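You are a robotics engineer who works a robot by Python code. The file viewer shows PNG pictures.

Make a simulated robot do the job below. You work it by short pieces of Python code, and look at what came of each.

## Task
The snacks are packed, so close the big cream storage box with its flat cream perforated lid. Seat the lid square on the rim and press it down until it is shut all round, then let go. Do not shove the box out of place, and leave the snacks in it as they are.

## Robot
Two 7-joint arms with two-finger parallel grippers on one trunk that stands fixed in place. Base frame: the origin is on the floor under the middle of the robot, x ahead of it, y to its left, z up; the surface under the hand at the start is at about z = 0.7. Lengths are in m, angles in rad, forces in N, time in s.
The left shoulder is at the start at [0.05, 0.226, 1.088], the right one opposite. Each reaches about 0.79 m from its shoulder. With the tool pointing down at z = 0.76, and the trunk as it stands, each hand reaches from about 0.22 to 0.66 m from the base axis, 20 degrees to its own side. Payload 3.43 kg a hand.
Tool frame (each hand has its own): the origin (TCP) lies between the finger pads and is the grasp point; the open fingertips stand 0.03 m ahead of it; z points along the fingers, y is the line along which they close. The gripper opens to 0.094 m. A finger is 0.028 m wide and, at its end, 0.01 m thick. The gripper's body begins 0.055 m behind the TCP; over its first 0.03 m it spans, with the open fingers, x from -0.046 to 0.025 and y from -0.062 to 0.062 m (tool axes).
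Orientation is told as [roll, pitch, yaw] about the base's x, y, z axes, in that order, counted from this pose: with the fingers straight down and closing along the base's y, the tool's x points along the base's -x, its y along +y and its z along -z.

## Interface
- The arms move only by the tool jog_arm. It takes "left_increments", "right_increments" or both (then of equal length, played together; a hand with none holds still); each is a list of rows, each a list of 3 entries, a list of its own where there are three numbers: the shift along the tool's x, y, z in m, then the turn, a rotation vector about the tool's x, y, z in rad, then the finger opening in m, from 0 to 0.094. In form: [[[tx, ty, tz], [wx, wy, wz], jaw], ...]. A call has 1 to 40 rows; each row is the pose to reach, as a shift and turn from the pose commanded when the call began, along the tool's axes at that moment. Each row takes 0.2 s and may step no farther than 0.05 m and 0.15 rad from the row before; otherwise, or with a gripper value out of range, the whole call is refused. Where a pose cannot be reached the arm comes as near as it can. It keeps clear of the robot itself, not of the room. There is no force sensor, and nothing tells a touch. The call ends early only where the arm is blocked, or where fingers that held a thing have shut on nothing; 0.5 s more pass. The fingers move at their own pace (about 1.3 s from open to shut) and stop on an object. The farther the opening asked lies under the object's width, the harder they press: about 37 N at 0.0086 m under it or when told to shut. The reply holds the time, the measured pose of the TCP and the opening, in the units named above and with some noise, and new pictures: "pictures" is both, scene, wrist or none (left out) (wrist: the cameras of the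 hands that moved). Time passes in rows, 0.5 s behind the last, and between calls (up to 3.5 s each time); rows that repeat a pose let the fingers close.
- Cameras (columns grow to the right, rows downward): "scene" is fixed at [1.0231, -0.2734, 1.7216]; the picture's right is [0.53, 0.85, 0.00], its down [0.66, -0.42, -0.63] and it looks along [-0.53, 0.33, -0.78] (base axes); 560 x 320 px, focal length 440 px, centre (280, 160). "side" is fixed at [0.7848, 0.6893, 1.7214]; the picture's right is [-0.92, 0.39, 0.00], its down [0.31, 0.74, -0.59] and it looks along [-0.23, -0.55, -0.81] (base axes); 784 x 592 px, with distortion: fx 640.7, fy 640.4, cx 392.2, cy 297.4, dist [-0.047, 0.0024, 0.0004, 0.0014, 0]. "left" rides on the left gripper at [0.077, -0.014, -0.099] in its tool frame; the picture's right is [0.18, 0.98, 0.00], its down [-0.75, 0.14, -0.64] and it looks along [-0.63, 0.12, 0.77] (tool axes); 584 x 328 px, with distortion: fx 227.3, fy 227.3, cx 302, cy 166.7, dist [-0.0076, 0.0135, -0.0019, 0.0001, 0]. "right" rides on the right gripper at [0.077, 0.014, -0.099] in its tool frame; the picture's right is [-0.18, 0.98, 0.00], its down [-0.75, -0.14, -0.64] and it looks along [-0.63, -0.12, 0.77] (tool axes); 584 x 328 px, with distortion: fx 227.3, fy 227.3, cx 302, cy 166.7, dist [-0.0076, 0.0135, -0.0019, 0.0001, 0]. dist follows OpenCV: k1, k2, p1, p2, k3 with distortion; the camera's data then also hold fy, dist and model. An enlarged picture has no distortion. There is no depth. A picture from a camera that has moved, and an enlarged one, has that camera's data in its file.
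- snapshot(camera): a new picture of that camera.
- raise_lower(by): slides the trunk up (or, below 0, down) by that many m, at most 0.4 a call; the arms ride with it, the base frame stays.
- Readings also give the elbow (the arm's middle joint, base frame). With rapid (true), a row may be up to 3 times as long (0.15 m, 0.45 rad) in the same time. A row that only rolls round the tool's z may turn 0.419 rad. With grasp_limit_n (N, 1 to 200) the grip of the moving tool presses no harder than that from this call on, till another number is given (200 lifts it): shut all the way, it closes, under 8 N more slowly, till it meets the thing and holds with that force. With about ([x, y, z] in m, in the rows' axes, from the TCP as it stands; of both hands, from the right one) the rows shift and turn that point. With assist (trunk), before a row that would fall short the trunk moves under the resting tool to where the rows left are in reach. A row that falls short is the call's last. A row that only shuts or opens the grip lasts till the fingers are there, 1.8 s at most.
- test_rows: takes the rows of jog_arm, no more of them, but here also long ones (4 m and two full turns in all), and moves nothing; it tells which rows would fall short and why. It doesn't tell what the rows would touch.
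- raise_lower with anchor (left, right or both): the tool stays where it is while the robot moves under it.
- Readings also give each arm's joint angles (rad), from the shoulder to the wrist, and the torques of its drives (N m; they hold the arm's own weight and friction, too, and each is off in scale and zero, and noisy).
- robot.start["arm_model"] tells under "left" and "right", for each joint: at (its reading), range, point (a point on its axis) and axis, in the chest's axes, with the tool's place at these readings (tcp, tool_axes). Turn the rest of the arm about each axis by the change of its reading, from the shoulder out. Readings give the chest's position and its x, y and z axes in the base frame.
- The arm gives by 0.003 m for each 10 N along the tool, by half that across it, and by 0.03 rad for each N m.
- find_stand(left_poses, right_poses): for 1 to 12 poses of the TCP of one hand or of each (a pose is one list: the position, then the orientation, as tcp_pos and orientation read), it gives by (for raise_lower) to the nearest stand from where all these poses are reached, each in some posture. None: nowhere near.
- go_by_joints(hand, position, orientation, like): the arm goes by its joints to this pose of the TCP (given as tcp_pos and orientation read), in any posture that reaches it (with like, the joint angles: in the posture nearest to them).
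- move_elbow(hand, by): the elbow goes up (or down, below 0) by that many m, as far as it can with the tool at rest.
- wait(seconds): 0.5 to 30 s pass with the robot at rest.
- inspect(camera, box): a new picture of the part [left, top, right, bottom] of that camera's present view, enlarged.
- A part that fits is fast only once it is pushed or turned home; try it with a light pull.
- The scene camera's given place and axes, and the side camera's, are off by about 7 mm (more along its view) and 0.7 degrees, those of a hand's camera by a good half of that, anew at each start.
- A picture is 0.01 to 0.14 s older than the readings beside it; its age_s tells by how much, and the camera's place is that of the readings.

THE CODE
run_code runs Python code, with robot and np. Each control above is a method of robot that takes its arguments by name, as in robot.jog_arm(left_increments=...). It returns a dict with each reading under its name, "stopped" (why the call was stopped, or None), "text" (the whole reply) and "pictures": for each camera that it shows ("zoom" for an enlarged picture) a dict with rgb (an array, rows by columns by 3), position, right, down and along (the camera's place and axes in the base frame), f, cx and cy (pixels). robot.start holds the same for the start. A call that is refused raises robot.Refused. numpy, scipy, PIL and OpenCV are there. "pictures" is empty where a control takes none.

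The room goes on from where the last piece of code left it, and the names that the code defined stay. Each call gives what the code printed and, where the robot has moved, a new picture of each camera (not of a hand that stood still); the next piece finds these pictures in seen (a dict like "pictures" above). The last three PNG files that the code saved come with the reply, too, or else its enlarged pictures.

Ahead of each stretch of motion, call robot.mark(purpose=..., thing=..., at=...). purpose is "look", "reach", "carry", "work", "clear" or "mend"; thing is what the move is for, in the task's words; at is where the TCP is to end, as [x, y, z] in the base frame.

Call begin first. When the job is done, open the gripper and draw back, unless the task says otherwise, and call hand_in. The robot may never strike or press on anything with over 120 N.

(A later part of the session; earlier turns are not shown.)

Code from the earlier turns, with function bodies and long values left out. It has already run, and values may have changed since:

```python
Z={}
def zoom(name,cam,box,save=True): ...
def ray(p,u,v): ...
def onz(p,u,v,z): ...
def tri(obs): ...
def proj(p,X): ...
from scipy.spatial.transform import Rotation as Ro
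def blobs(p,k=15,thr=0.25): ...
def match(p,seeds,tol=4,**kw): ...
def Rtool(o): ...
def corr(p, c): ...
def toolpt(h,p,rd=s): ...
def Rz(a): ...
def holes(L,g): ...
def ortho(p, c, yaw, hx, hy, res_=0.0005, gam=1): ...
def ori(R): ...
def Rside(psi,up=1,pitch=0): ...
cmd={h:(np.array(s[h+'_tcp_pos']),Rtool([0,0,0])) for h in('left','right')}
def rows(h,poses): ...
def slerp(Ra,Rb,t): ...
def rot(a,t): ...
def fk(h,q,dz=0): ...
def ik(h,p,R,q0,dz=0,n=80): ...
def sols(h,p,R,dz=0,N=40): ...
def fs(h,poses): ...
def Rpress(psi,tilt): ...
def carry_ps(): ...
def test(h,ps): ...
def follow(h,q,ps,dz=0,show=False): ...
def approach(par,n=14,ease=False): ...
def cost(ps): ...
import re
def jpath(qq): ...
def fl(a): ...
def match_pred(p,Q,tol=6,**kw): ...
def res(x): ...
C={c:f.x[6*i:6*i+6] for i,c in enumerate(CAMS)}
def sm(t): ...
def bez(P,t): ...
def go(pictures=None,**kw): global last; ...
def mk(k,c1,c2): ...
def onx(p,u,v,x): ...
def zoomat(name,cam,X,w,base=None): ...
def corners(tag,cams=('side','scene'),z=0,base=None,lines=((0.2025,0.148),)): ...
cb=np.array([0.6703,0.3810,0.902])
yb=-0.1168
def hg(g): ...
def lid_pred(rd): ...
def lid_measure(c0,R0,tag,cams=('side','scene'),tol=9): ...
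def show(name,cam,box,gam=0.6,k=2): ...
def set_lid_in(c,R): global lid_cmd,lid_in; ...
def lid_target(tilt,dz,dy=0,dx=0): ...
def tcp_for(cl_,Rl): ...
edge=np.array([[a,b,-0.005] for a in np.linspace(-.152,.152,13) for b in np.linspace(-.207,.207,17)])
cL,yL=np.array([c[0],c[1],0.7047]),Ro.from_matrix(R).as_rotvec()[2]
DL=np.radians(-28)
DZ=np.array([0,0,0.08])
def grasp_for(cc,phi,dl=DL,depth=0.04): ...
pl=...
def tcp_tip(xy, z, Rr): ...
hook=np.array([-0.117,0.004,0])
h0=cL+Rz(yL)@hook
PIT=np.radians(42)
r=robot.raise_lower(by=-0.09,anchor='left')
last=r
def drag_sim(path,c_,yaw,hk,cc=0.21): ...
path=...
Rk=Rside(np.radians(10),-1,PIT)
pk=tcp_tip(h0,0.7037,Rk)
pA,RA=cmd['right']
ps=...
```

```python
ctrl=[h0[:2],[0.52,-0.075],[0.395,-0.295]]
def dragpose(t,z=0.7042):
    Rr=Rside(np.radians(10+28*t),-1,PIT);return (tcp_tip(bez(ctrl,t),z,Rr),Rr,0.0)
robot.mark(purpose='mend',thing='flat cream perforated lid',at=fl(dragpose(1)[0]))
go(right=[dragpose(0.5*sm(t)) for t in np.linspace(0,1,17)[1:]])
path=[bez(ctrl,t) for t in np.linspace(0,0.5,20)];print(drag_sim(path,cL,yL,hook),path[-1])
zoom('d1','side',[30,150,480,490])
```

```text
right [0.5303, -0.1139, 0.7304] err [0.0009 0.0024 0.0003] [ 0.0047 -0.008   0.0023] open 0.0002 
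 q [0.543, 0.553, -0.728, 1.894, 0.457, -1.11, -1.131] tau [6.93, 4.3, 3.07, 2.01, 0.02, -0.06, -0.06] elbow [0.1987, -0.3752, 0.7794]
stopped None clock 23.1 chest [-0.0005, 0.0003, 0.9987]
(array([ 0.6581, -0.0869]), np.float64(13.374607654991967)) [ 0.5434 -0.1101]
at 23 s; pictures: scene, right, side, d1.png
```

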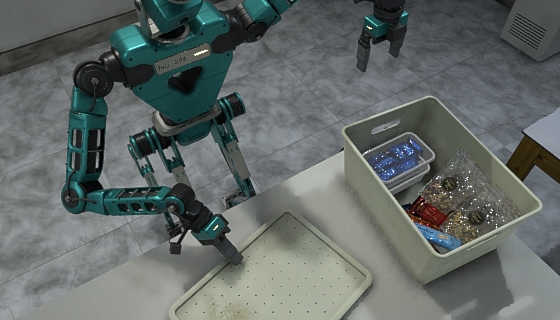

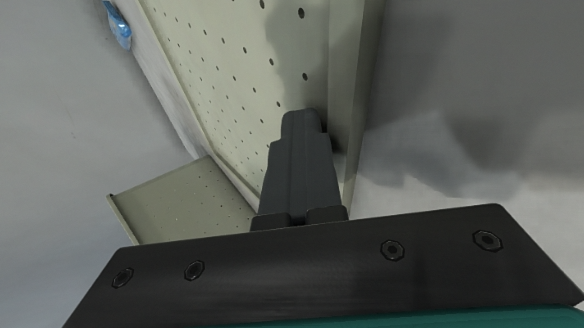

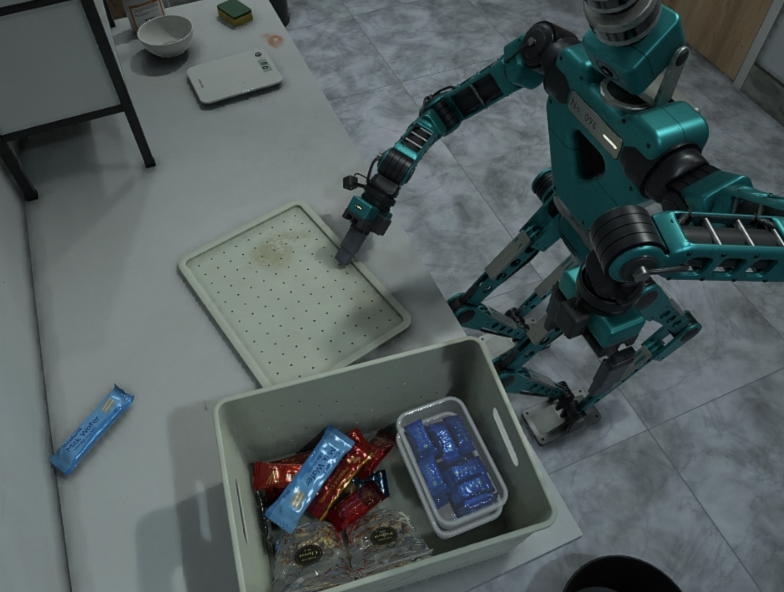

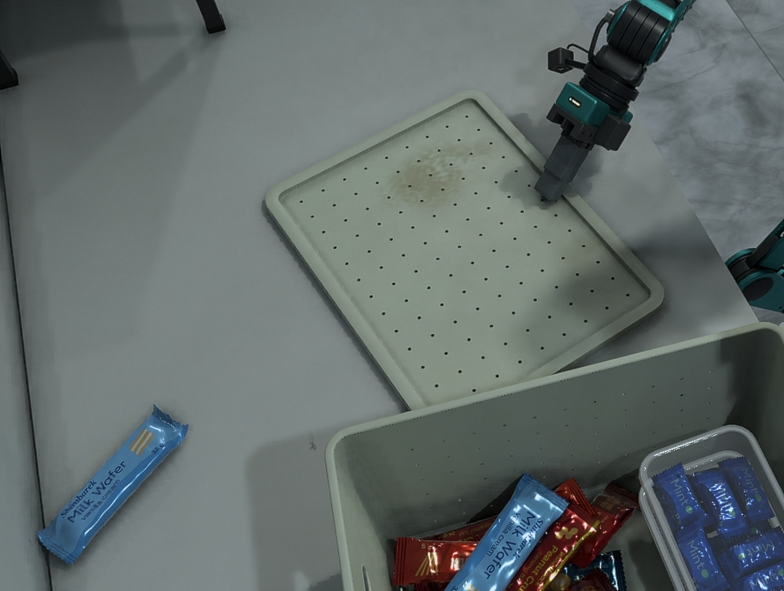

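```python
def lid_from3(p,a,b,d,tag):
    p=corr(p,C['side']);h00,h80,h012=[onz(p,*uv,0.7047) for uv in(a,b,d)]
    c0=(h80+h012)/2;v=h012-h00;yw=np.arctan2(v[1],v[0])-np.pi/2
    c,R=lid_measure(c0,Rz(yw),tag);print(c,Ro.from_matrix(R).as_rotvec());return c,R
c,R=lid_from3(Z['d1'],(466,116),(301,202),(628,295),'d1m')
yL=Ro.from_matrix(R).as_rotvec()[2];cL=c
hook=Rz(yL).T@(np.r_[bez(ctrl,0.5),c[2]]-c);print('hook',hook,np.degrees(yL))
a=bez(ctrl,0.5)
for e in([0.392,-0.27],[0.392,-0.285]):
    path=[bez([a,[0.46,-0.185],e],t) for t in np.linspace(0,1,20)]
    print(e,[drag_sim(path,cL,yL,hook,k) for k in(0.14,0.17,0.2)])
```

```text
pred offset [-0.4799 -0.7004]
115 0.05287100053352205
pred offset [-0.3007  0.566 ]
80 0.04842949499120322
['side'] d [ 0.0001 -0.001  -0.0003 -0.0003  0.0006 -0.0015] rms 0.05 | box frame [ 0.0507 -0.4564 -0.1976] [-0.0006  0.0003 -1.2162]
['scene'] d [ 0.0007 -0.0009  0.0013 -0.0008 -0.0012 -0.0011] rms 0.06 | box frame [ 0.0513 -0.4562 -0.196 ] [ 0.0002 -0.0015 -1.2158]
['side', 'scene'] d [ 0.0002 -0.0007  0.0001  0.0004  0.0003 -0.0016] rms 0.10 | box frame [ 0.0508 -0.456  -0.1972] [ 0.0001  0.0006 -1.2163]
[ 0.6676 -0.0778  0.7048] [0.0004 0.0003 0.2377]
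hook [-0.1283 -0.0021  0.    ] 13.619960333195912
[0.392, -0.27] [(array([ 0.5008, -0.202 ]), np.float64(31.09565521422703)), (array([ 0.5038, -0.2072]), np.float64(28.408532973921297)), (array([ 0.5063, -0.2117]), np.float64(26.08771089941168))]
[0.392, -0.285] [(array([ 0.4982, -0.213 ]), np.float64(33.23227985654285)), (array([ 0.5018, -0.2186]), np.float64(30.22944446375422)), (array([ 0.5047, -0.2237]), np.float64(27.63008007565425))]
at 23 s; pictures: d1m_side.png, d1m_scene.png
```

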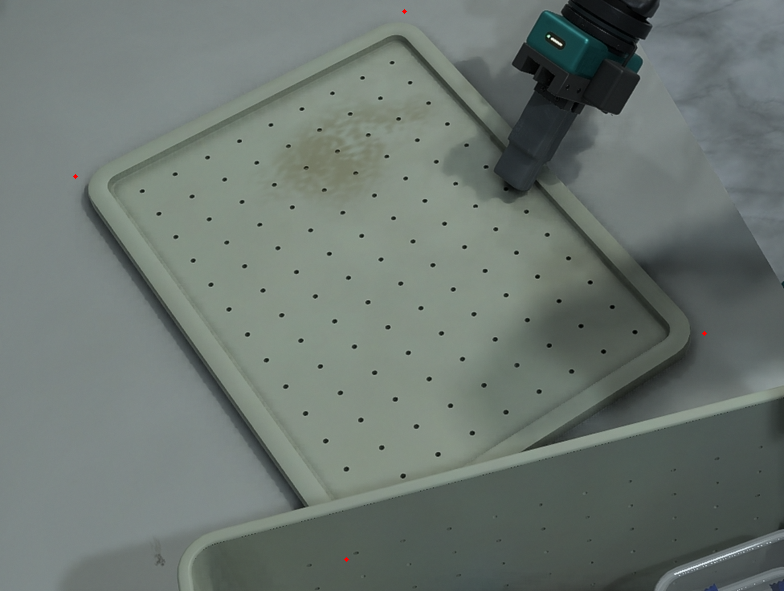

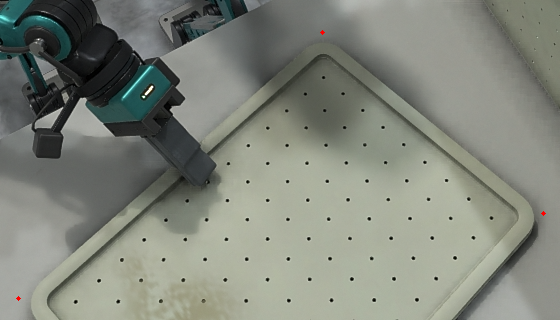

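```python
ctrl2=[a,[0.455,-0.185],[0.381,-0.292]]
def dragpose2(t):
    Rr=Rside(np.radians(24+2*t),-1,PIT);return (tcp_tip(bez(ctrl2,t),0.7044,Rr),Rr,0.0)
go(right=[dragpose2(sm(t)) for t in np.linspace(0,1,18)[1:]])
path=[bez(ctrl2,t) for t in np.linspace(0,1,20)];print(drag_sim(path,cL,yL,hook))
zoom('d2','side',[200,110,520,352])
```

```text
right [0.369, -0.2961, 0.7309] err [0.0018 0.0026 0.0006] [ 0.008  -0.0119  0.0004] open 0.0002 
 q [-0.194, 1.73, -0.515, 2.328, 0.03, -0.337, -0.188] tau [2.14, 10.07, 1.5, -1.21, 0.1, -0.48, -0.04] elbow [0.0771, -0.5282, 1.0335]
stopped None clock 26.8 chest [-0.0005, 0.0005, 0.9986]
(array([ 0.4942, -0.2317]), np.float64(27.132518290353474))
at 27 s; pictures: scene, right, side, d2.png
```

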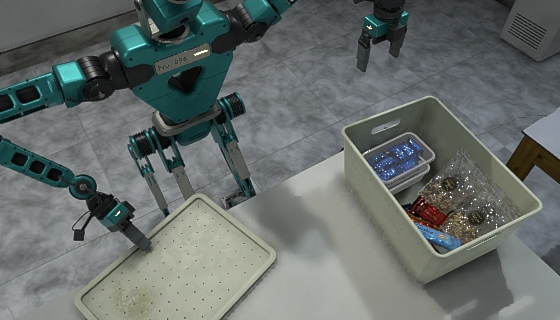

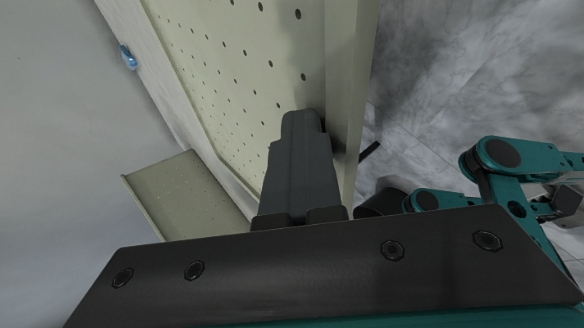

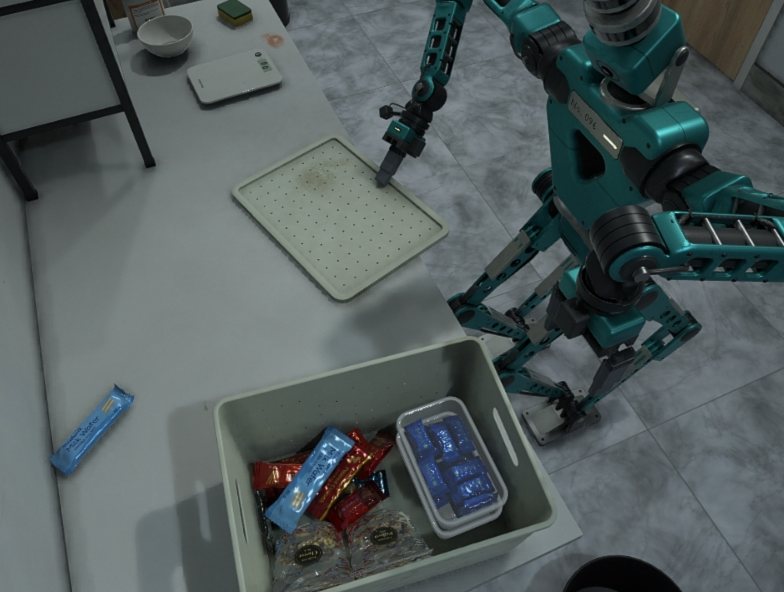

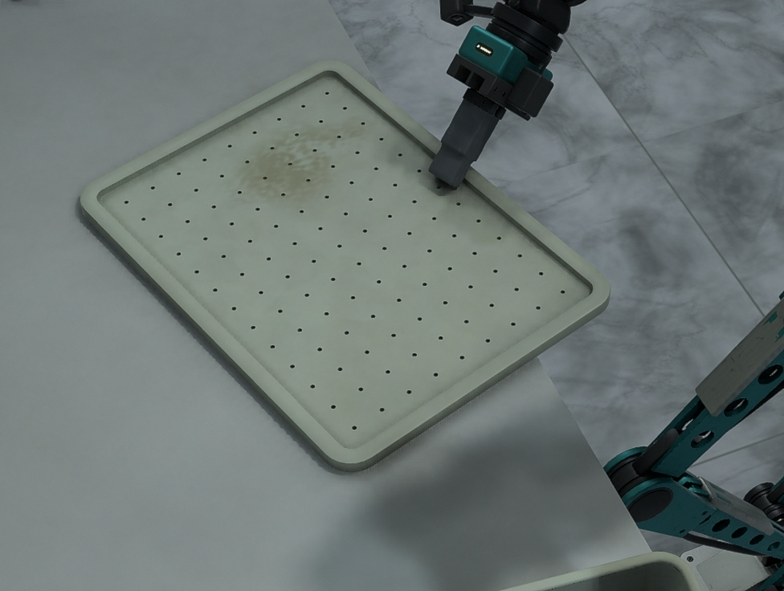

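```python
c,R=lid_from3(Z['d2'],(327,93),(126,202),(562,292),'d2m')
yL=Ro.from_matrix(R).as_rotvec()[2];cL=np.array([c[0],c[1],0.7047]);print(np.degrees(yL))
for dd in(-28,-25,-22):
    dl=np.radians(dd)
    g_,pr,Rr=grasp_for(cL,yL,dl,0.04)
    tipx=max((g_+Rr@[x,0,0.03])[0] for x in(-.014,.014));depth=0.04-(tipx-0.3915)
    g_,pr,Rr=grasp_for(cL,yL,dl,depth)
    T=Rz(np.pi/2+yb-yL);pl=np.array([cb[0],cb[1],0.925])+T@((g_-cL)*[1,1,0])
    pA,RA=cmd['right']
    seq=[(pA+[-0.005,0,0.03],RA),(pr+[0.02,0,0.06],Rr),(pr,Rr),(g_,Rr),(g_+[0.03,0,0.1],Rr),(np.array([0.53,0,0.98]),Rside(0.7,-1)),(pl,T@Rr)]
    print(dd,depth,g_,pr,pl,test('right',[(P,R_,0.04) for P,R_ in seq])['text'])
```

```text
pred offset [ 0.3375 -0.3029]
116 0.04591300145726494
pred offset [-0.3424 -0.0117]
97 0.06280707353306954
['side'] d [-0.0004 -0.0004 -0.0002 -0.0005  0.0005  0.0024] rms 0.05 | box frame [-0.0905 -0.6462 -0.1975] [-0.0007  0.0001 -1.1554]
['scene'] d [-0.0002 -0.0003 -0.      0.0005 -0.0011  0.0026] rms 0.07 | box frame [-0.0904 -0.6461 -0.1973] [ 0.0011 -0.0005 -1.1552]
['side', 'scene'] d [-0.0003 -0.0003 -0.0001 -0.0003  0.0001  0.0025] rms 0.07 | box frame [-0.0905 -0.6461 -0.1974] [-0.0003 -0.0001 -1.1553]
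[ 0.5051 -0.2502  0.7046] [-0.0003  0.0001  0.2987]
17.116252645882014
-28 0.024052097437289498 [ 0.3597 -0.2222  0.7065] [ 0.2909 -0.209   0.7065] [0.586  0.2592 0.925 ] right hand would fall short: row 2, 3 (row 2: joint 4 at its end (1 is at the shoulder); short by 0.08 m and 0.75 rad; another posture of the arm reaches the last pose; with assist the robot looks for a place from which the rows are in reach)
-25 0.021251946548714006 [ 0.36   -0.2301  0.7065] [ 0.2934 -0.2208  0.7065] [0.5934 0.2564 0.925 ] right hand would fall short: row 2 (row 2: joint 4 at its end (1 is at the shoulder); short by 0.068 m and 0.681 rad; another posture of the arm reaches the last pose; with assist the robot looks for a place from which the rows are in reach)
-22 0.018786700263899857 [ 0.3605 -0.2378  0.7065] [ 0.2959 -0.2323  0.7065] [0.6006 0.2537 0.925 ] right hand would fall short: row 2 (row 2: joint 4 at its end (1 is at the shoulder); short by 0.057 m and 0.628 rad; another posture of the arm reaches the last pose; with assist the robot looks for a place from which the rows are in reach)
at 27 s; pictures: scene, side, d2m_side.png, d2m_scene.png
```

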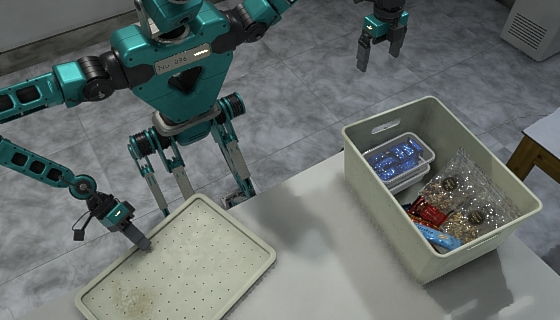

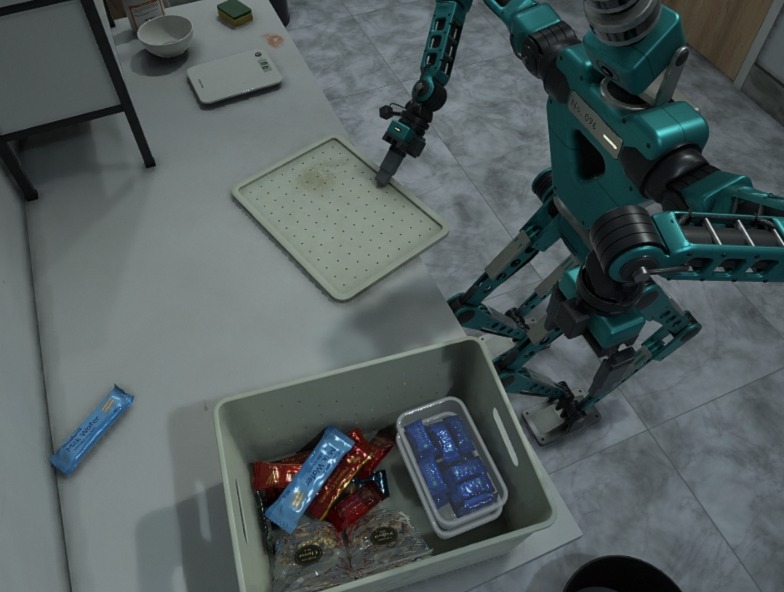

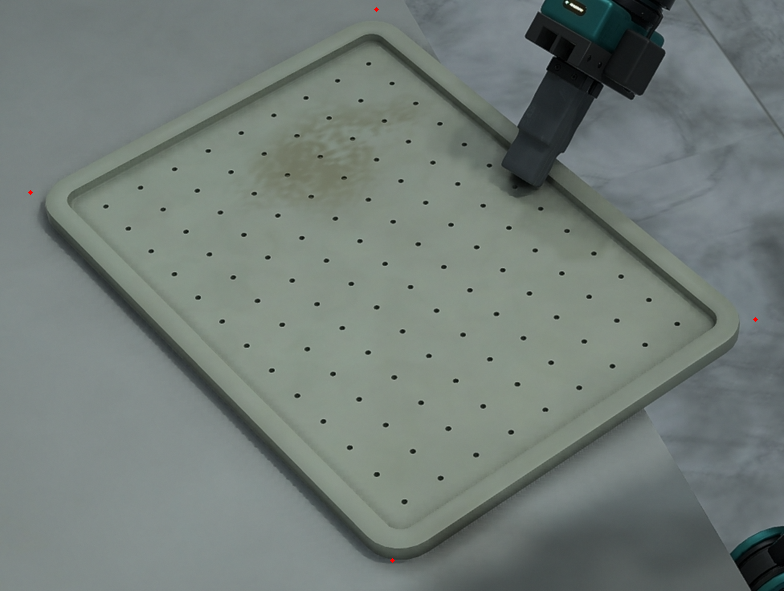

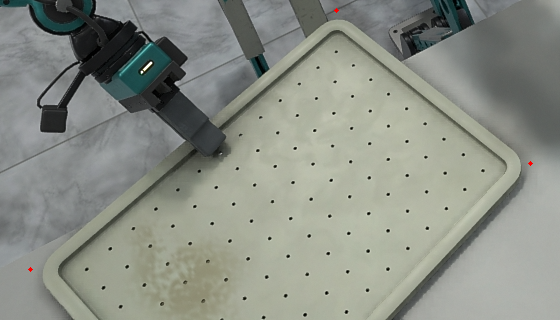

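```python
def hand_pts(j):
    pts=[]
    for sg in(-1,1):
        for x in(-.014,0,.014):
            for z in np.linspace(-0.055,0.03,12):
                for y in(0,0.005,0.01 if z>0.004 else 0.016): pts.append([x,sg*(j/2+y),z])
    for x in np.linspace(-.046,.025,5):
        for y in np.linspace(-.062,.062,13):
            for z in(-.055,-.085): pts.append([x,y,z])
    for x in(.055,.1):
        for y in(-.01,.014,.04): pts.append([x,y,-.075])
    return np.array(pts)
def lid_clear(P,Rr,j,cc,Rl):
    W=(hand_pts(j)@Rr.T+P-cc)@Rl
    return np.linalg.norm(np.maximum(np.c_[abs(W[:,0])-.152,abs(W[:,1])-.207,abs(W[:,2]-0.002)-0.007],0),axis=1).min()
def regrip_path(pA,RA,pr,Rr,n=16,k=1.6,c1=(0,0,0.035),c2=(-0.06,0,0.025),c3=(-0.012,-0.02,0.01)):
    ps=[]
    for t in np.linspace(0,1,n+1)[1:]:
        u=sm(t);P=bez([pA,pA+c1,pA+c2,pr+c3,pr],u)
        a0=np.arctan2(RA[1,2],RA[0,2]);a1=np.arctan2(Rr[1,2],Rr[0,2])
        R_=Rside(a0+(a1-a0)*sm(min(1,t*1.15)),-1,PIT*(1-sm(min(1,t*k))))
        ps.append((P,R_,0.045*float(np.clip((t-0.55)/0.35,0,1))))
    return ps
pA,RA=cmd['right']
for dx,dy in((-0.017,-0.008),(-0.017,-0.03),(-0.017,-0.05)):
  for dphi in(0,2):
    sh=np.array([dx,dy,0]);ph_=yL+np.radians(dphi);hk=np.r_[ctrl2[2],0.7047]
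    cc=hk+sh+Rz(np.radians(dphi))@(cL-hk)
    g_,pr,Rr=grasp_for(cc,ph_,np.radians(-26),0.039)
    T=Rz(np.pi/2+yb-ph_);pl=np.array([cb[0],cb[1],0.925])+T@((g_-cc)*[1,1,0])
    ps=regrip_path(pA+sh,RA,pr,Rr)
    seq=[(pA+sh,RA,0)]+ps+[(P,R_,0.04) for P,R_ in[(g_,Rr),(g_+[0.03,0,0.05],Rr),(g_+[0.1,0.04,0.15],Rz(0.3)@Rr),(np.array([0.55,0,0.98]),Rside(0.7,-1)),(pl,T@Rr)]]
    print(dx,dy,dphi,g_,test('right',seq)['text'][:150]);print('   ',np.round([lid_clear(*p_,cc,Rz(ph_)) for p_ in ps],3))
```

```text
-0.017 -0.008 0 [ 0.3596 -0.2381  0.7065] every row is in reach
    [0.    0.    0.003 0.009 0.015 0.019 0.02  0.018 0.015 0.014 0.016 0.015
 0.014 0.016 0.018 0.017]
-0.017 -0.008 2 [ 0.3574 -0.2383  0.7065] every row is in reach
    [0.    0.    0.003 0.009 0.015 0.019 0.02  0.018 0.015 0.014 0.016 0.015
 0.014 0.016 0.018 0.017]
-0.017 -0.03 0 [ 0.3596 -0.2601  0.7065] every row is in reach
    [0.    0.    0.003 0.009 0.015 0.019 0.02  0.018 0.015 0.014 0.016 0.015
 0.014 0.016 0.018 0.017]
-0.017 -0.03 2 [ 0.3574 -0.2603  0.7065] every row is in reach
    [0.    0.    0.003 0.009 0.015 0.019 0.02  0.018 0.015 0.014 0.016 0.015
 0.014 0.016 0.018 0.017]
-0.017 -0.05 0 [ 0.3596 -0.2801  0.7065] every row is in reach
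    [0.    0.    0.003 0.009 0.015 0.019 0.02  0.018 0.015 0.014 0.016 0.015
 0.014 0.016 0.018 0.017]
-0.017 -0.05 2 [ 0.3574 -0.2803  0.7065] every row is in reach
    [0.    0.    0.003 0.009 0.015 0.019 0.02  0.018 0.015 0.014 0.016 0.015
 0.014 0.016 0.018 0.017]
at 27 s; pictures: scene, side
```

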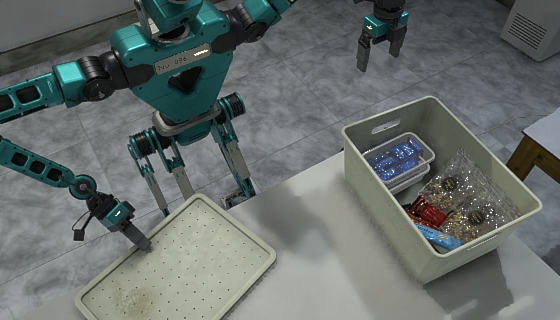

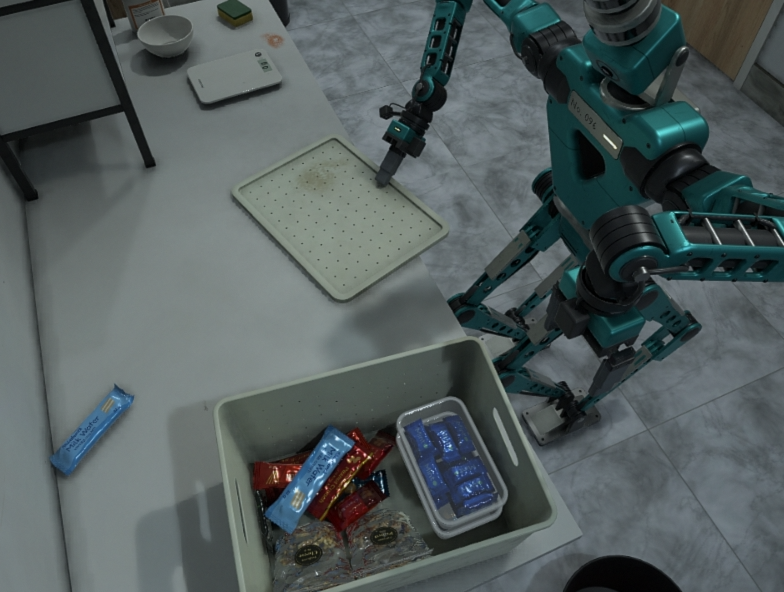

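```python
sh=np.array([-0.0175,-0.012,0]);cc=cL+sh;DL=np.radians(-26)
g_,pr,Rr=grasp_for(cc,yL+0.005,DL,0.039)
robot.mark(purpose='mend',thing='flat cream perforated lid',at=fl(g_))
ps=[(pA+sh*sm(t),RA,0.0) for t in(0.25,0.5,0.75,1)]+regrip_path(pA+sh,RA,pr,Rr)
go(right=ps)
c,R=lid_measure(cc,Rz(yL),'d3m');print(c,Ro.from_matrix(R).as_rotvec())
```

```text
right [0.2764, -0.2287, 0.7061] err [ 0.0015  0.0013 -0.0004] [-0.0033 -0.0017  0.0023] open 0.0453 
 q [0.096, 1.011, -1.531, 2.241, -1.41, -1.648, 0.332] tau [2.18, 5.8, 2.28, 3.72, -0.95, -0.34, -0.12] elbow [0.0657, -0.4736, 0.8174]
stopped None clock 31.0 chest [-0.0003, 0.0002, 0.9986]
pred offset [ 0.6876 -1.3123]
117 0.047931964131476795
pred offset [-1.217  -0.1368]
101 0.07187067313406575
['side'] d [-0.001  -0.0012 -0.0002 -0.0005  0.0005  0.0058] rms 0.05 | box frame [-0.1073 -0.6614 -0.1975] [-0.0007  0.0001 -1.1494]
['scene'] d [-0.0008 -0.001  -0.      0.0003 -0.0005  0.006 ] rms 0.07 | box frame [-0.1071 -0.6611 -0.1973] [ 0.0006 -0.0002 -1.1492]
['side', 'scene'] d [-0.0009 -0.001  -0.     -0.0001  0.0002  0.0059] rms 0.08 | box frame [-0.1072 -0.6611 -0.1973] [-0.0002  0.0001 -1.1494]
[ 0.4868 -0.2631  0.7047] [-0.0001  0.0002  0.3046]
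at 31 s; pictures: scene, right, side, d3m_side.png, d3m_scene.png
```

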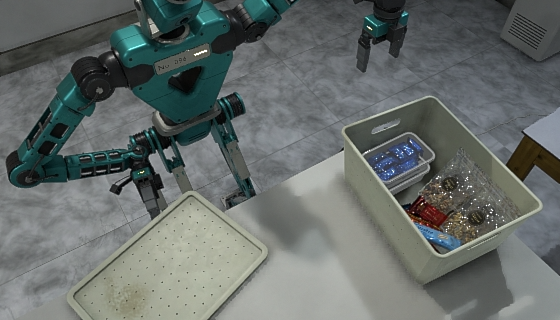

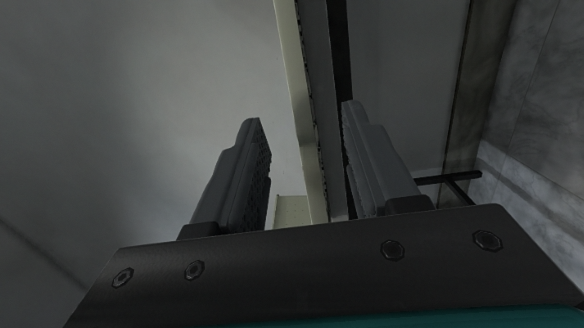

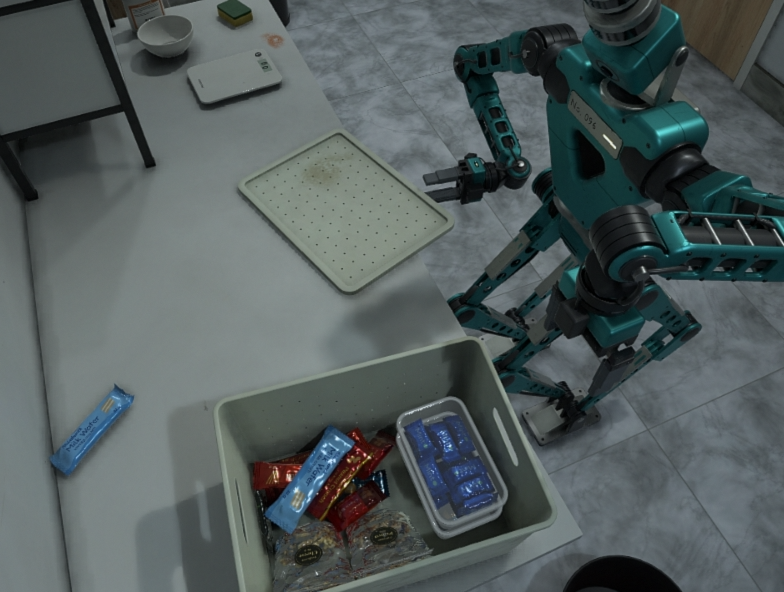

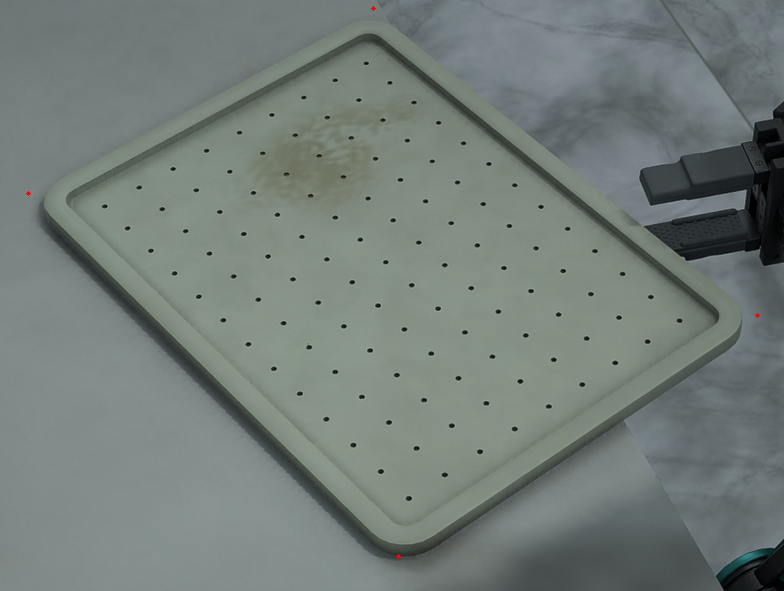

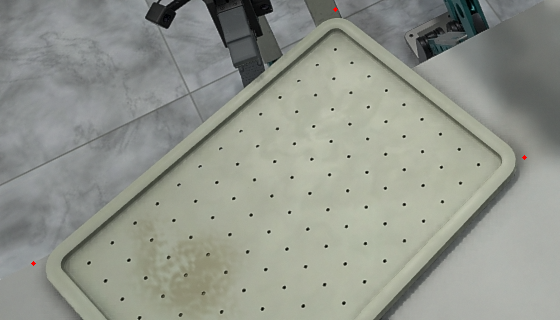

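```python
yL=Ro.from_matrix(R).as_rotvec()[2];cL=np.array([c[0],c[1],0.7047])
g_,pr,Rr=grasp_for(cL,yL,DL,0.031);g_=g_+[-0.0005,-0.0007,0.0003]
print(g_,[round(lid_clear(g_,Rr,0.035,cL,Rz(yL)),4)])
pA,RA=cmd['right']
go(right=[(pA+(g_-pA)*sm(t),slerp(RA,Rr,t),0.045-0.012*t) for t in np.linspace(0,1,8)[1:]]+[(g_,Rr,0.0)])
c,R=lid_measure(cL,Rz(yL),'g2');set_lid_in(c,R)
show('g2r','right',[210,70,420,228],0.6)
T=Rz(np.pi/2+yb-yL);pl=np.array([cb[0],cb[1],0.925])+T@((g_-cL)*[1,1,0])
robot.mark(purpose='carry',thing='flat cream perforated lid',at=fl(pl))
p1=g_+[0.015,0.005,0.05]
Rup=Ro.from_rotvec(Rz(yL)@[0,-0.05,0]).as_matrix()@Rr
go(right=[(bez([g_,g_+[0,0,0.03],p1],sm(t)),slerp(Rr,Rup,sm(t)),0.0) for t in np.linspace(0,1,8)[1:]])
c,R=lid_measure(*lid_pred(last),'lift3');print(c,Ro.from_matrix(Rz(-yL)@R).as_rotvec())
show('g3r','right',[210,70,420,228],0.6)
```

```text
[ 0.3497 -0.2433  0.7068] [np.float64(0.0021)]
right [0.3514, -0.2429, 0.7056] err [ 0.0017  0.0004 -0.0012] [-0.0036 -0.0037  0.0014] open 0.0161 
 q [0.251, 1.023, -1.435, 2.171, -1.21, -1.501, 0.37] tau [3.49, 5.69, 2.19, 3.14, -0.77, -0.19, -0.06] elbow [0.096, -0.4751, 0.8296]
stopped None clock 33.4 chest [-0.0003, -0.0008, 0.999]
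pred offset [0.0381 0.0085]
115 0.04911321322177901
pred offset [0.0679 0.0662]
99 0.07300018886186493
['side'] d [-0.0001 -0.0002 -0.0002 -0.0004  0.0006 -0.0001] rms 0.05 | box frame [-0.1073 -0.6613 -0.1975] [-0.0007  0.0002 -1.1494]
['scene'] d [ 0.0001  0.     -0.      0.0003 -0.0004  0.0001] rms 0.08 | box frame [-0.1071 -0.6611 -0.1973] [ 0.0005 -0.0001 -1.1492]
['side', 'scene'] d [ 0.      0.     -0.     -0.0001  0.0003 -0.    ] rms 0.08 | box frame [-0.1072 -0.6611 -0.1973] [-0.0003  0.0001 -1.1494]
right [0.3663, -0.2379, 0.7553] err [ 0.0016  0.0004 -0.0015] [-0.0031 -0.0079  0.0017] open 0.0163 
 q [0.295, 1.047, -1.374, 2.292, -1.164, -1.494, 0.281] tau [4.89, 6.42, 4.01, 3.26, -1.66, -0.54, -0.02] elbow [0.1025, -0.48, 0.8394]
stopped None clock 35.3 chest [-0.0002, -0.0009, 0.9989]
pred offset [0.527  5.7473]
115 0.05112728803634509
pred offset [3.0481 1.6954]
101 0.06924364860187361
['side'] d [ 0.0004  0.0022 -0.0068 -0.0121  0.0411  0.0079] rms 0.06 | box frame [-0.093  -0.6521 -0.1477] [ 0.0099 -0.0061 -1.1409]
['scene'] d [ 0.0006  0.0025 -0.0062 -0.0112  0.038   0.0081] rms 0.07 | box frame [-0.0928 -0.6519 -0.1471] [ 0.0127 -0.008  -1.1407]
['side', 'scene'] d [ 0.0005  0.0025 -0.0065 -0.0117  0.0406  0.008 ] rms 0.08 | box frame [-0.0929 -0.6519 -0.1474] [ 0.0105 -0.0062 -1.1408]
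[ 0.502  -0.2556  0.7546] [ 0.0005 -0.0116  0.0086]
at 35 s; pictures: scene, right, side, lift3_side.png, lift3_scene.png, g3r.png
```

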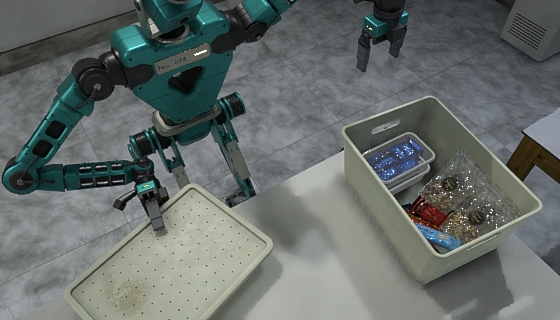

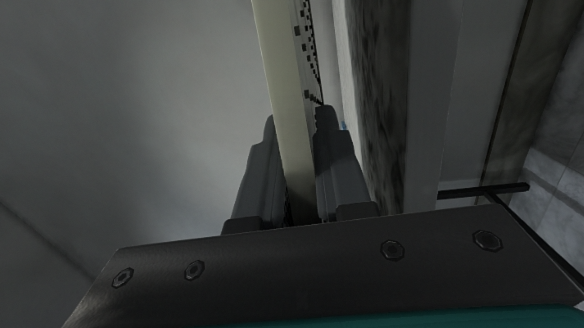

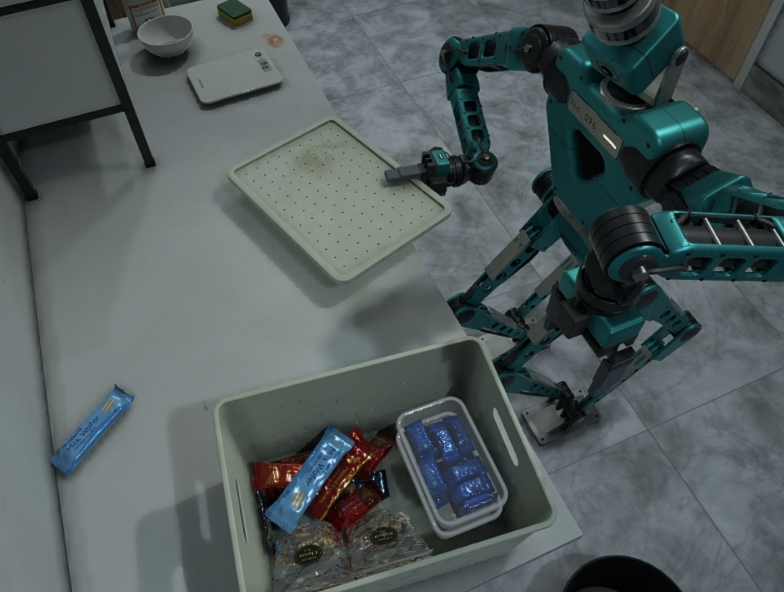

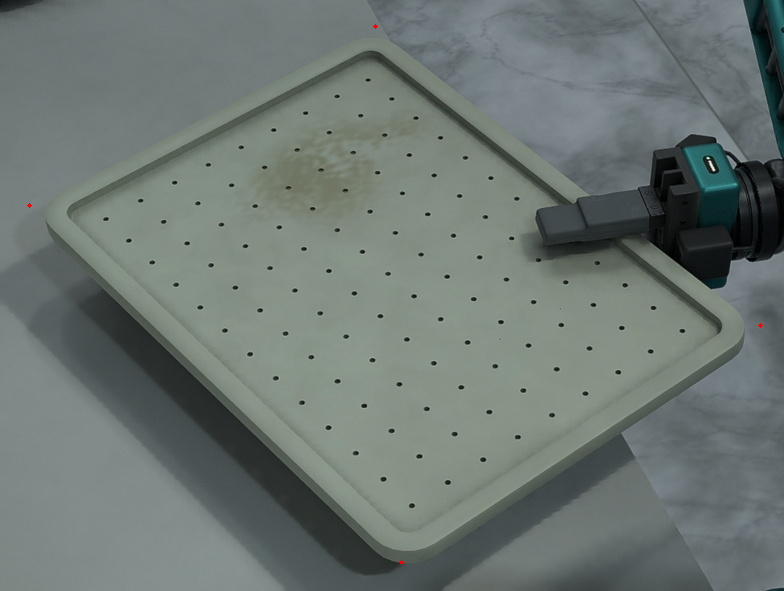

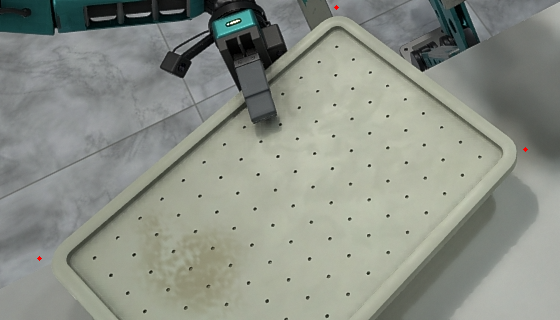

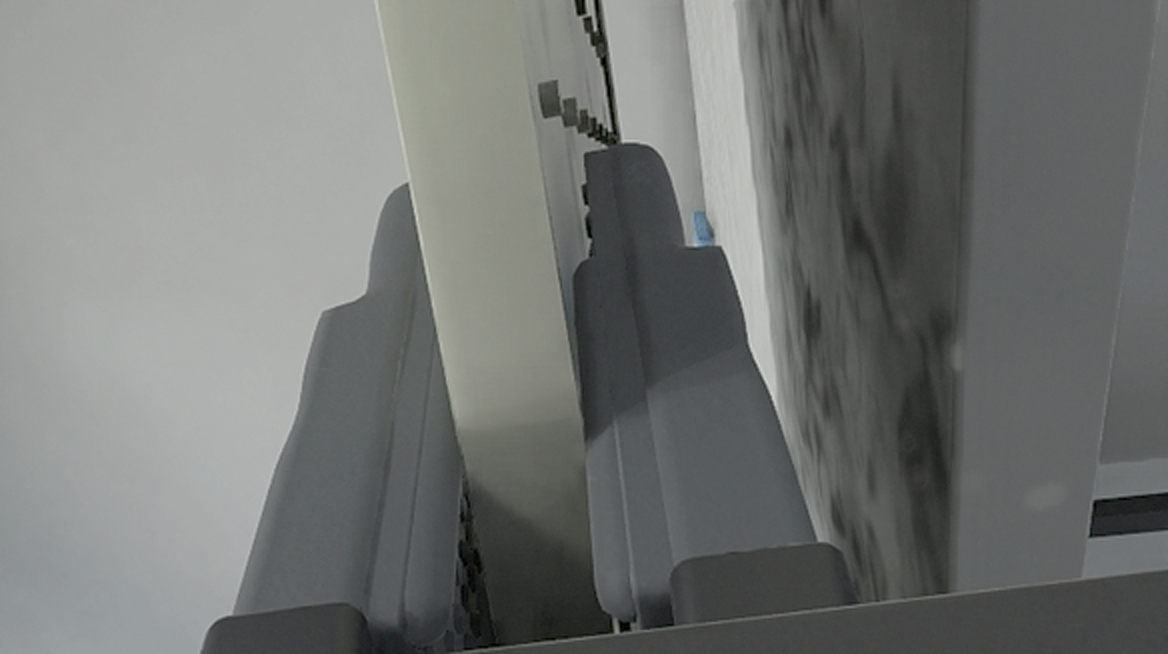

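```python
set_lid_in(c,R)
def inhand(c,R):
    P=np.array(last['right_tcp_pos']);Rc=Rtool(last['right_orientation'])
    print('TCP in lid frame',R.T@(P-c),'tool z in lid',R.T@Rc[:,2],'tool x',R.T@Rc[:,0],'open',last['right_opening'])
inhand(c,R)
def lid_target(tilt,dz,dy=0,dx=0):
    Rl=Rz(yb+np.pi/2)@Ro.from_rotvec([0,tilt,0]).as_matrix()
    hinge=cb+Rz(yb)@[dx,0.1445+dy,-0.005+dz]
    return hinge-Rl@[0.1445,0,0],Rl
ph,Rh=tcp_for(*lid_target(0.0,0.050));print(ph)
pA,RA=cmd['right']
def cpose(u):
    P=bez([pA,pA+[0.08,0.03,0.13],np.array([0.49,-0.13,1.0]),ph+[-0.01,-0.12,0.005],ph],u)
    return P,slerp(RA,Rh,sm(np.clip((u-0.02)/0.96,0,1))),0.0
for u in np.linspace(0,1,13):
    P,Rr,_=cpose(u)
    W=(edge@lid_cmd[1].T+lid_cmd[0])@Rr.T+P;Bx=(W-cb)@Rz(yb)
    dd=np.linalg.norm(np.maximum(np.c_[abs(Bx[:,0])-.202,abs(Bx[:,1])-.148,Bx[:,2]],0),axis=1).min()
    dl_=min(np.linalg.norm(W-toolpt('left',[0,y,0.03]),axis=1).min() for y in(-.052,.052))
    print(round(u,2),np.round(P,3),'box %.3f left %.3f xmin %.2f xmax %.2f ymin %.2f'%(dd,dl_,W[:,0].min(),W[:,0].max(),W[:,1].min()))
pl,Rl_=tcp_for(*lid_target(0.10,0))
tx=test('right',[cpose(u) for u in np.linspace(0,1,25)[1:]]+[(pl,Rl_,0),(pl+[0.006,0.006,-0.003],Rl_,0),(pl-[0.009,0.075,0.005],Rl_,0.03)])['text'];print(tx)
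if tx.startswith('every'):
    go(right=[cpose(0.25*sm(t)) for t in np.linspace(0,1,13)[1:]])
    c,R=lid_measure(*lid_pred(last),'c1');inhand(c,R)
```

```text
TCP in lid frame [-0.1237  0.0587  0.0021] tool z in lid [ 0.8949 -0.4443  0.043 ] tool x [-0.4441 -0.8959 -0.0145] open 0.0163
[0.5973 0.2634 0.9506]
0.0 [ 0.365 -0.238  0.757] box 0.252 left 0.481 xmin 0.29 xmax 0.71 ymin -0.50
0.08 [ 0.39  -0.226  0.799] box 0.234 left 0.453 xmin 0.32 xmax 0.74 ymin -0.49
0.17 [ 0.414 -0.208  0.838] box 0.203 left 0.417 xmin 0.33 xmax 0.77 ymin -0.46
0.25 [ 0.436 -0.183  0.873] box 0.161 left 0.372 xmin 0.34 xmax 0.80 ymin -0.43
0.33 [ 0.458 -0.15   0.902] box 0.111 left 0.321 xmin 0.35 xmax 0.84 ymin -0.39
0.42 [ 0.48  -0.11   0.925] box 0.058 left 0.264 xmin 0.36 xmax 0.86 ymin -0.33
0.5 [ 0.502 -0.063  0.942] box 0.033 left 0.208 xmin 0.37 xmax 0.88 ymin -0.25
0.58 [ 0.523 -0.01   0.953] box 0.043 left 0.159 xmin 0.38 xmax 0.89 ymin -0.17
0.67 [0.544 0.047 0.959] box 0.048 left 0.122 xmin 0.40 xmax 0.90 ymin -0.08
0.75 [0.562 0.106 0.959] box 0.049 left 0.101 xmin 0.41 xmax 0.89 ymin 0.01
0.83 [0.579 0.164 0.957] box 0.047 left 0.093 xmin 0.43 xmax 0.89 ymin 0.09
0.92 [0.591 0.218 0.954] box 0.043 left 0.093 xmin 0.44 xmax 0.89 ymin 0.16
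1.0 [0.597 0.263 0.951] box 0.040 left 0.096 xmin 0.45 xmax 0.89 ymin 0.21
every row is in reach
right [0.4374, -0.1816, 0.8716] err [ 0.0012  0.0014 -0.0014] [-0.0004 -0.0022 -0.0032] open 0.0163 
 q [0.62, 0.976, -1.194, 2.443, -0.686, -1.321, -0.054] tau [7.6, 4.51, 5.65, 2.62, -1.73, 0.06, -0.14] elbow [0.1653, -0.4674, 0.8528]
stopped None clock 37.9 chest [-0.0002, -0.0008, 0.9986]
pred offset [-0.366  -0.3698]
115 0.0498347187684031
pred offset [-1.6061  0.3013]
104 0.09528354234936542
['side'] d [-0.0002 -0.0017 -0.0012 -0.0031 -0.0014  0.0006] rms 0.05 | box frame [-0.0303 -0.5675 -0.0333] [ 0.0048 -0.0025 -0.98  ]
['scene'] d [-0.0005 -0.0017  0.0005 -0.004  -0.0047  0.001 ] rms 0.10 | box frame [-0.0306 -0.5676 -0.0316] [ 0.006  -0.0057 -0.9796]
['side', 'scene'] d [-0.0003 -0.0015 -0.0008 -0.0031 -0.0014  0.0006] rms 0.37 | box frame [-0.0305 -0.5673 -0.0329] [ 0.0048 -0.0024 -0.98  ]
TCP in lid frame [-0.1226  0.0599  0.0031] tool z in lid [ 0.8946 -0.445   0.0416] tool x [-0.4446 -0.8955 -0.0176] open 0.0163
at 38 s; pictures: scene, right, side, c1_side.png, c1_scene.png
```

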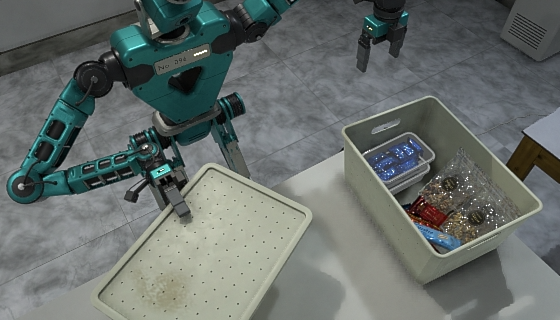

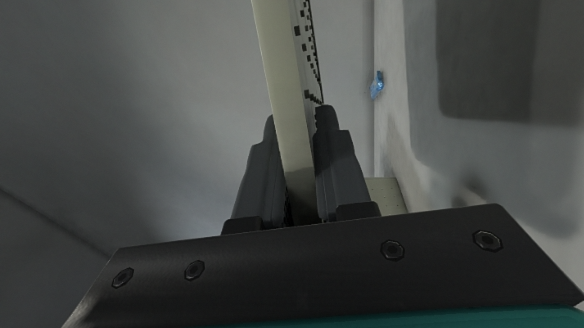

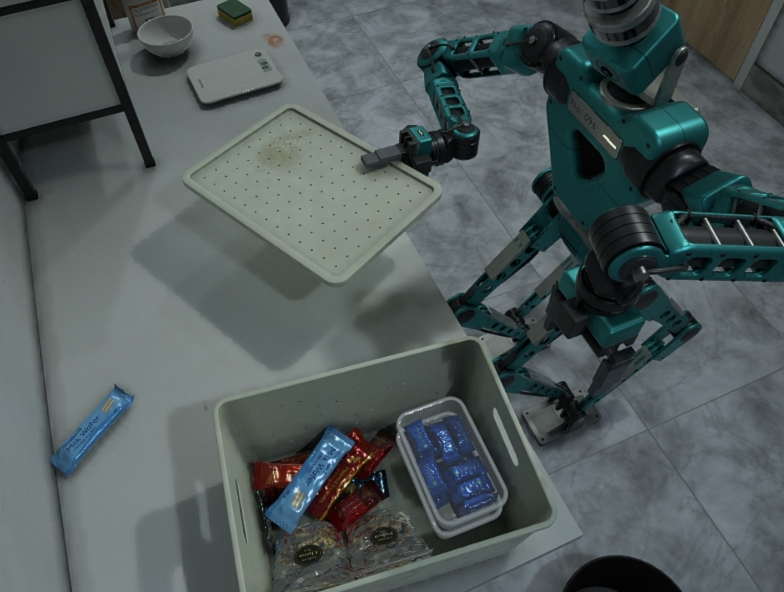

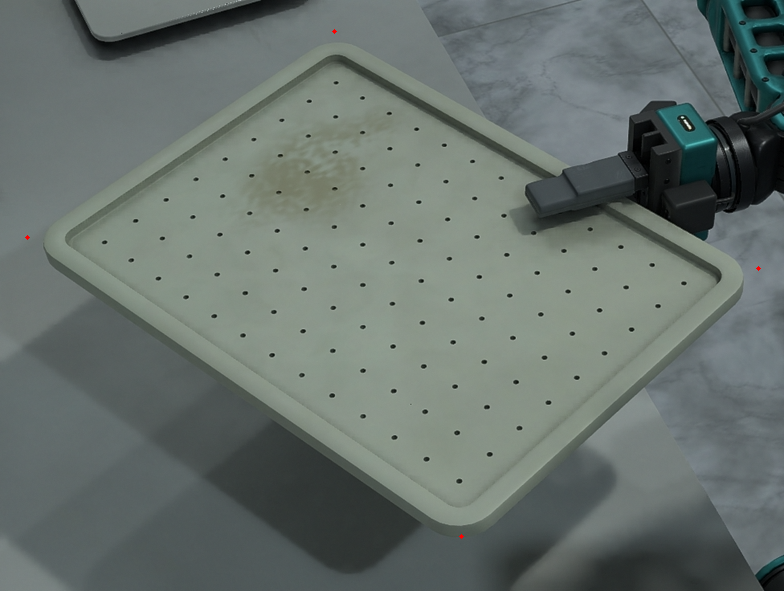

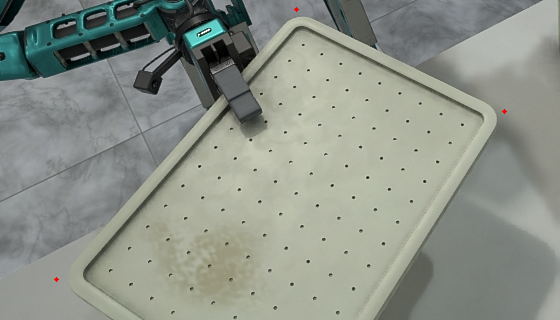

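```python
ph2,Rh2=tcp_for(*lid_target(0.09,0.024));print(ph2)
ps=[]
for t in np.linspace(0,1,41)[1:]:
    u=0.25+0.75*(0.75*sm(t)+0.25*t);P,Rr,_=cpose(u);w=sm(np.clip((t-0.72)/0.28,0,1))
    ps.append((P+w*(ph2-ph),Rr@slerp(np.eye(3),Rh.T@Rh2,w),0.0))
r=go(right=ps)
if r and not r['stopped']:
    c,R=lid_measure(*lid_pred(last),'hov');inhand(c,R)
    print('hinge',Rz(yb).T@(c+R@[0.1445,0,0]-cb))
    show('hov_left','left',[150,60,430,217],0.8)
```

```text
[0.5975 0.2648 0.9489]
right [0.5996, 0.2652, 0.9474] err [ 0.0021  0.0004 -0.0015] [-0.0018  0.0009  0.0029] open 0.0163 
 q [1.452, -0.201, -1.524, 0.892, 0.145, -0.103, -0.3] tau [16.24, -0.7, 6.78, -0.04, -0.17, 0.44, -0.05] elbow [0.3407, -0.1465, 0.9632]
stopped None clock 46.3 chest [-0.0001, -0.0007, 0.9994]
pred offset [-2.9531 -1.9577]
114 0.1812740509275624
pred offset [-1.1296  1.0462]
113 0.06267376769346633
['side'] d [ 0.0009 -0.0029 -0.0023 -0.003  -0.0033 -0.0011] rms 0.19 | box frame [ 0.003  -0.0031  0.0285] [-0.1011  0.0022 -0.0003]
['scene'] d [ 0.0007 -0.0032  0.0007  0.0007 -0.0075 -0.0018] rms 0.07 | box frame [ 0.0029 -0.0034  0.0315] [-0.0969 -0.0015 -0.0012]
['side', 'scene'] d [ 0.0009 -0.0023 -0.0006  0.0015 -0.0064 -0.0006] rms 0.39 | box frame [ 0.003  -0.0025  0.0302] [-0.0962 -0.0004  0.0001]
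TCP in lid frame [-0.1216  0.0597  0.0035] tool z in lid [ 0.8955 -0.4435  0.0382] tool x [-0.4431 -0.8963 -0.019 ] open 0.0163
hinge [0.003  0.1413 0.0163]
at 46 s; pictures: scene, right, side, hov_side.png, hov_scene.png, hov_left.png
```

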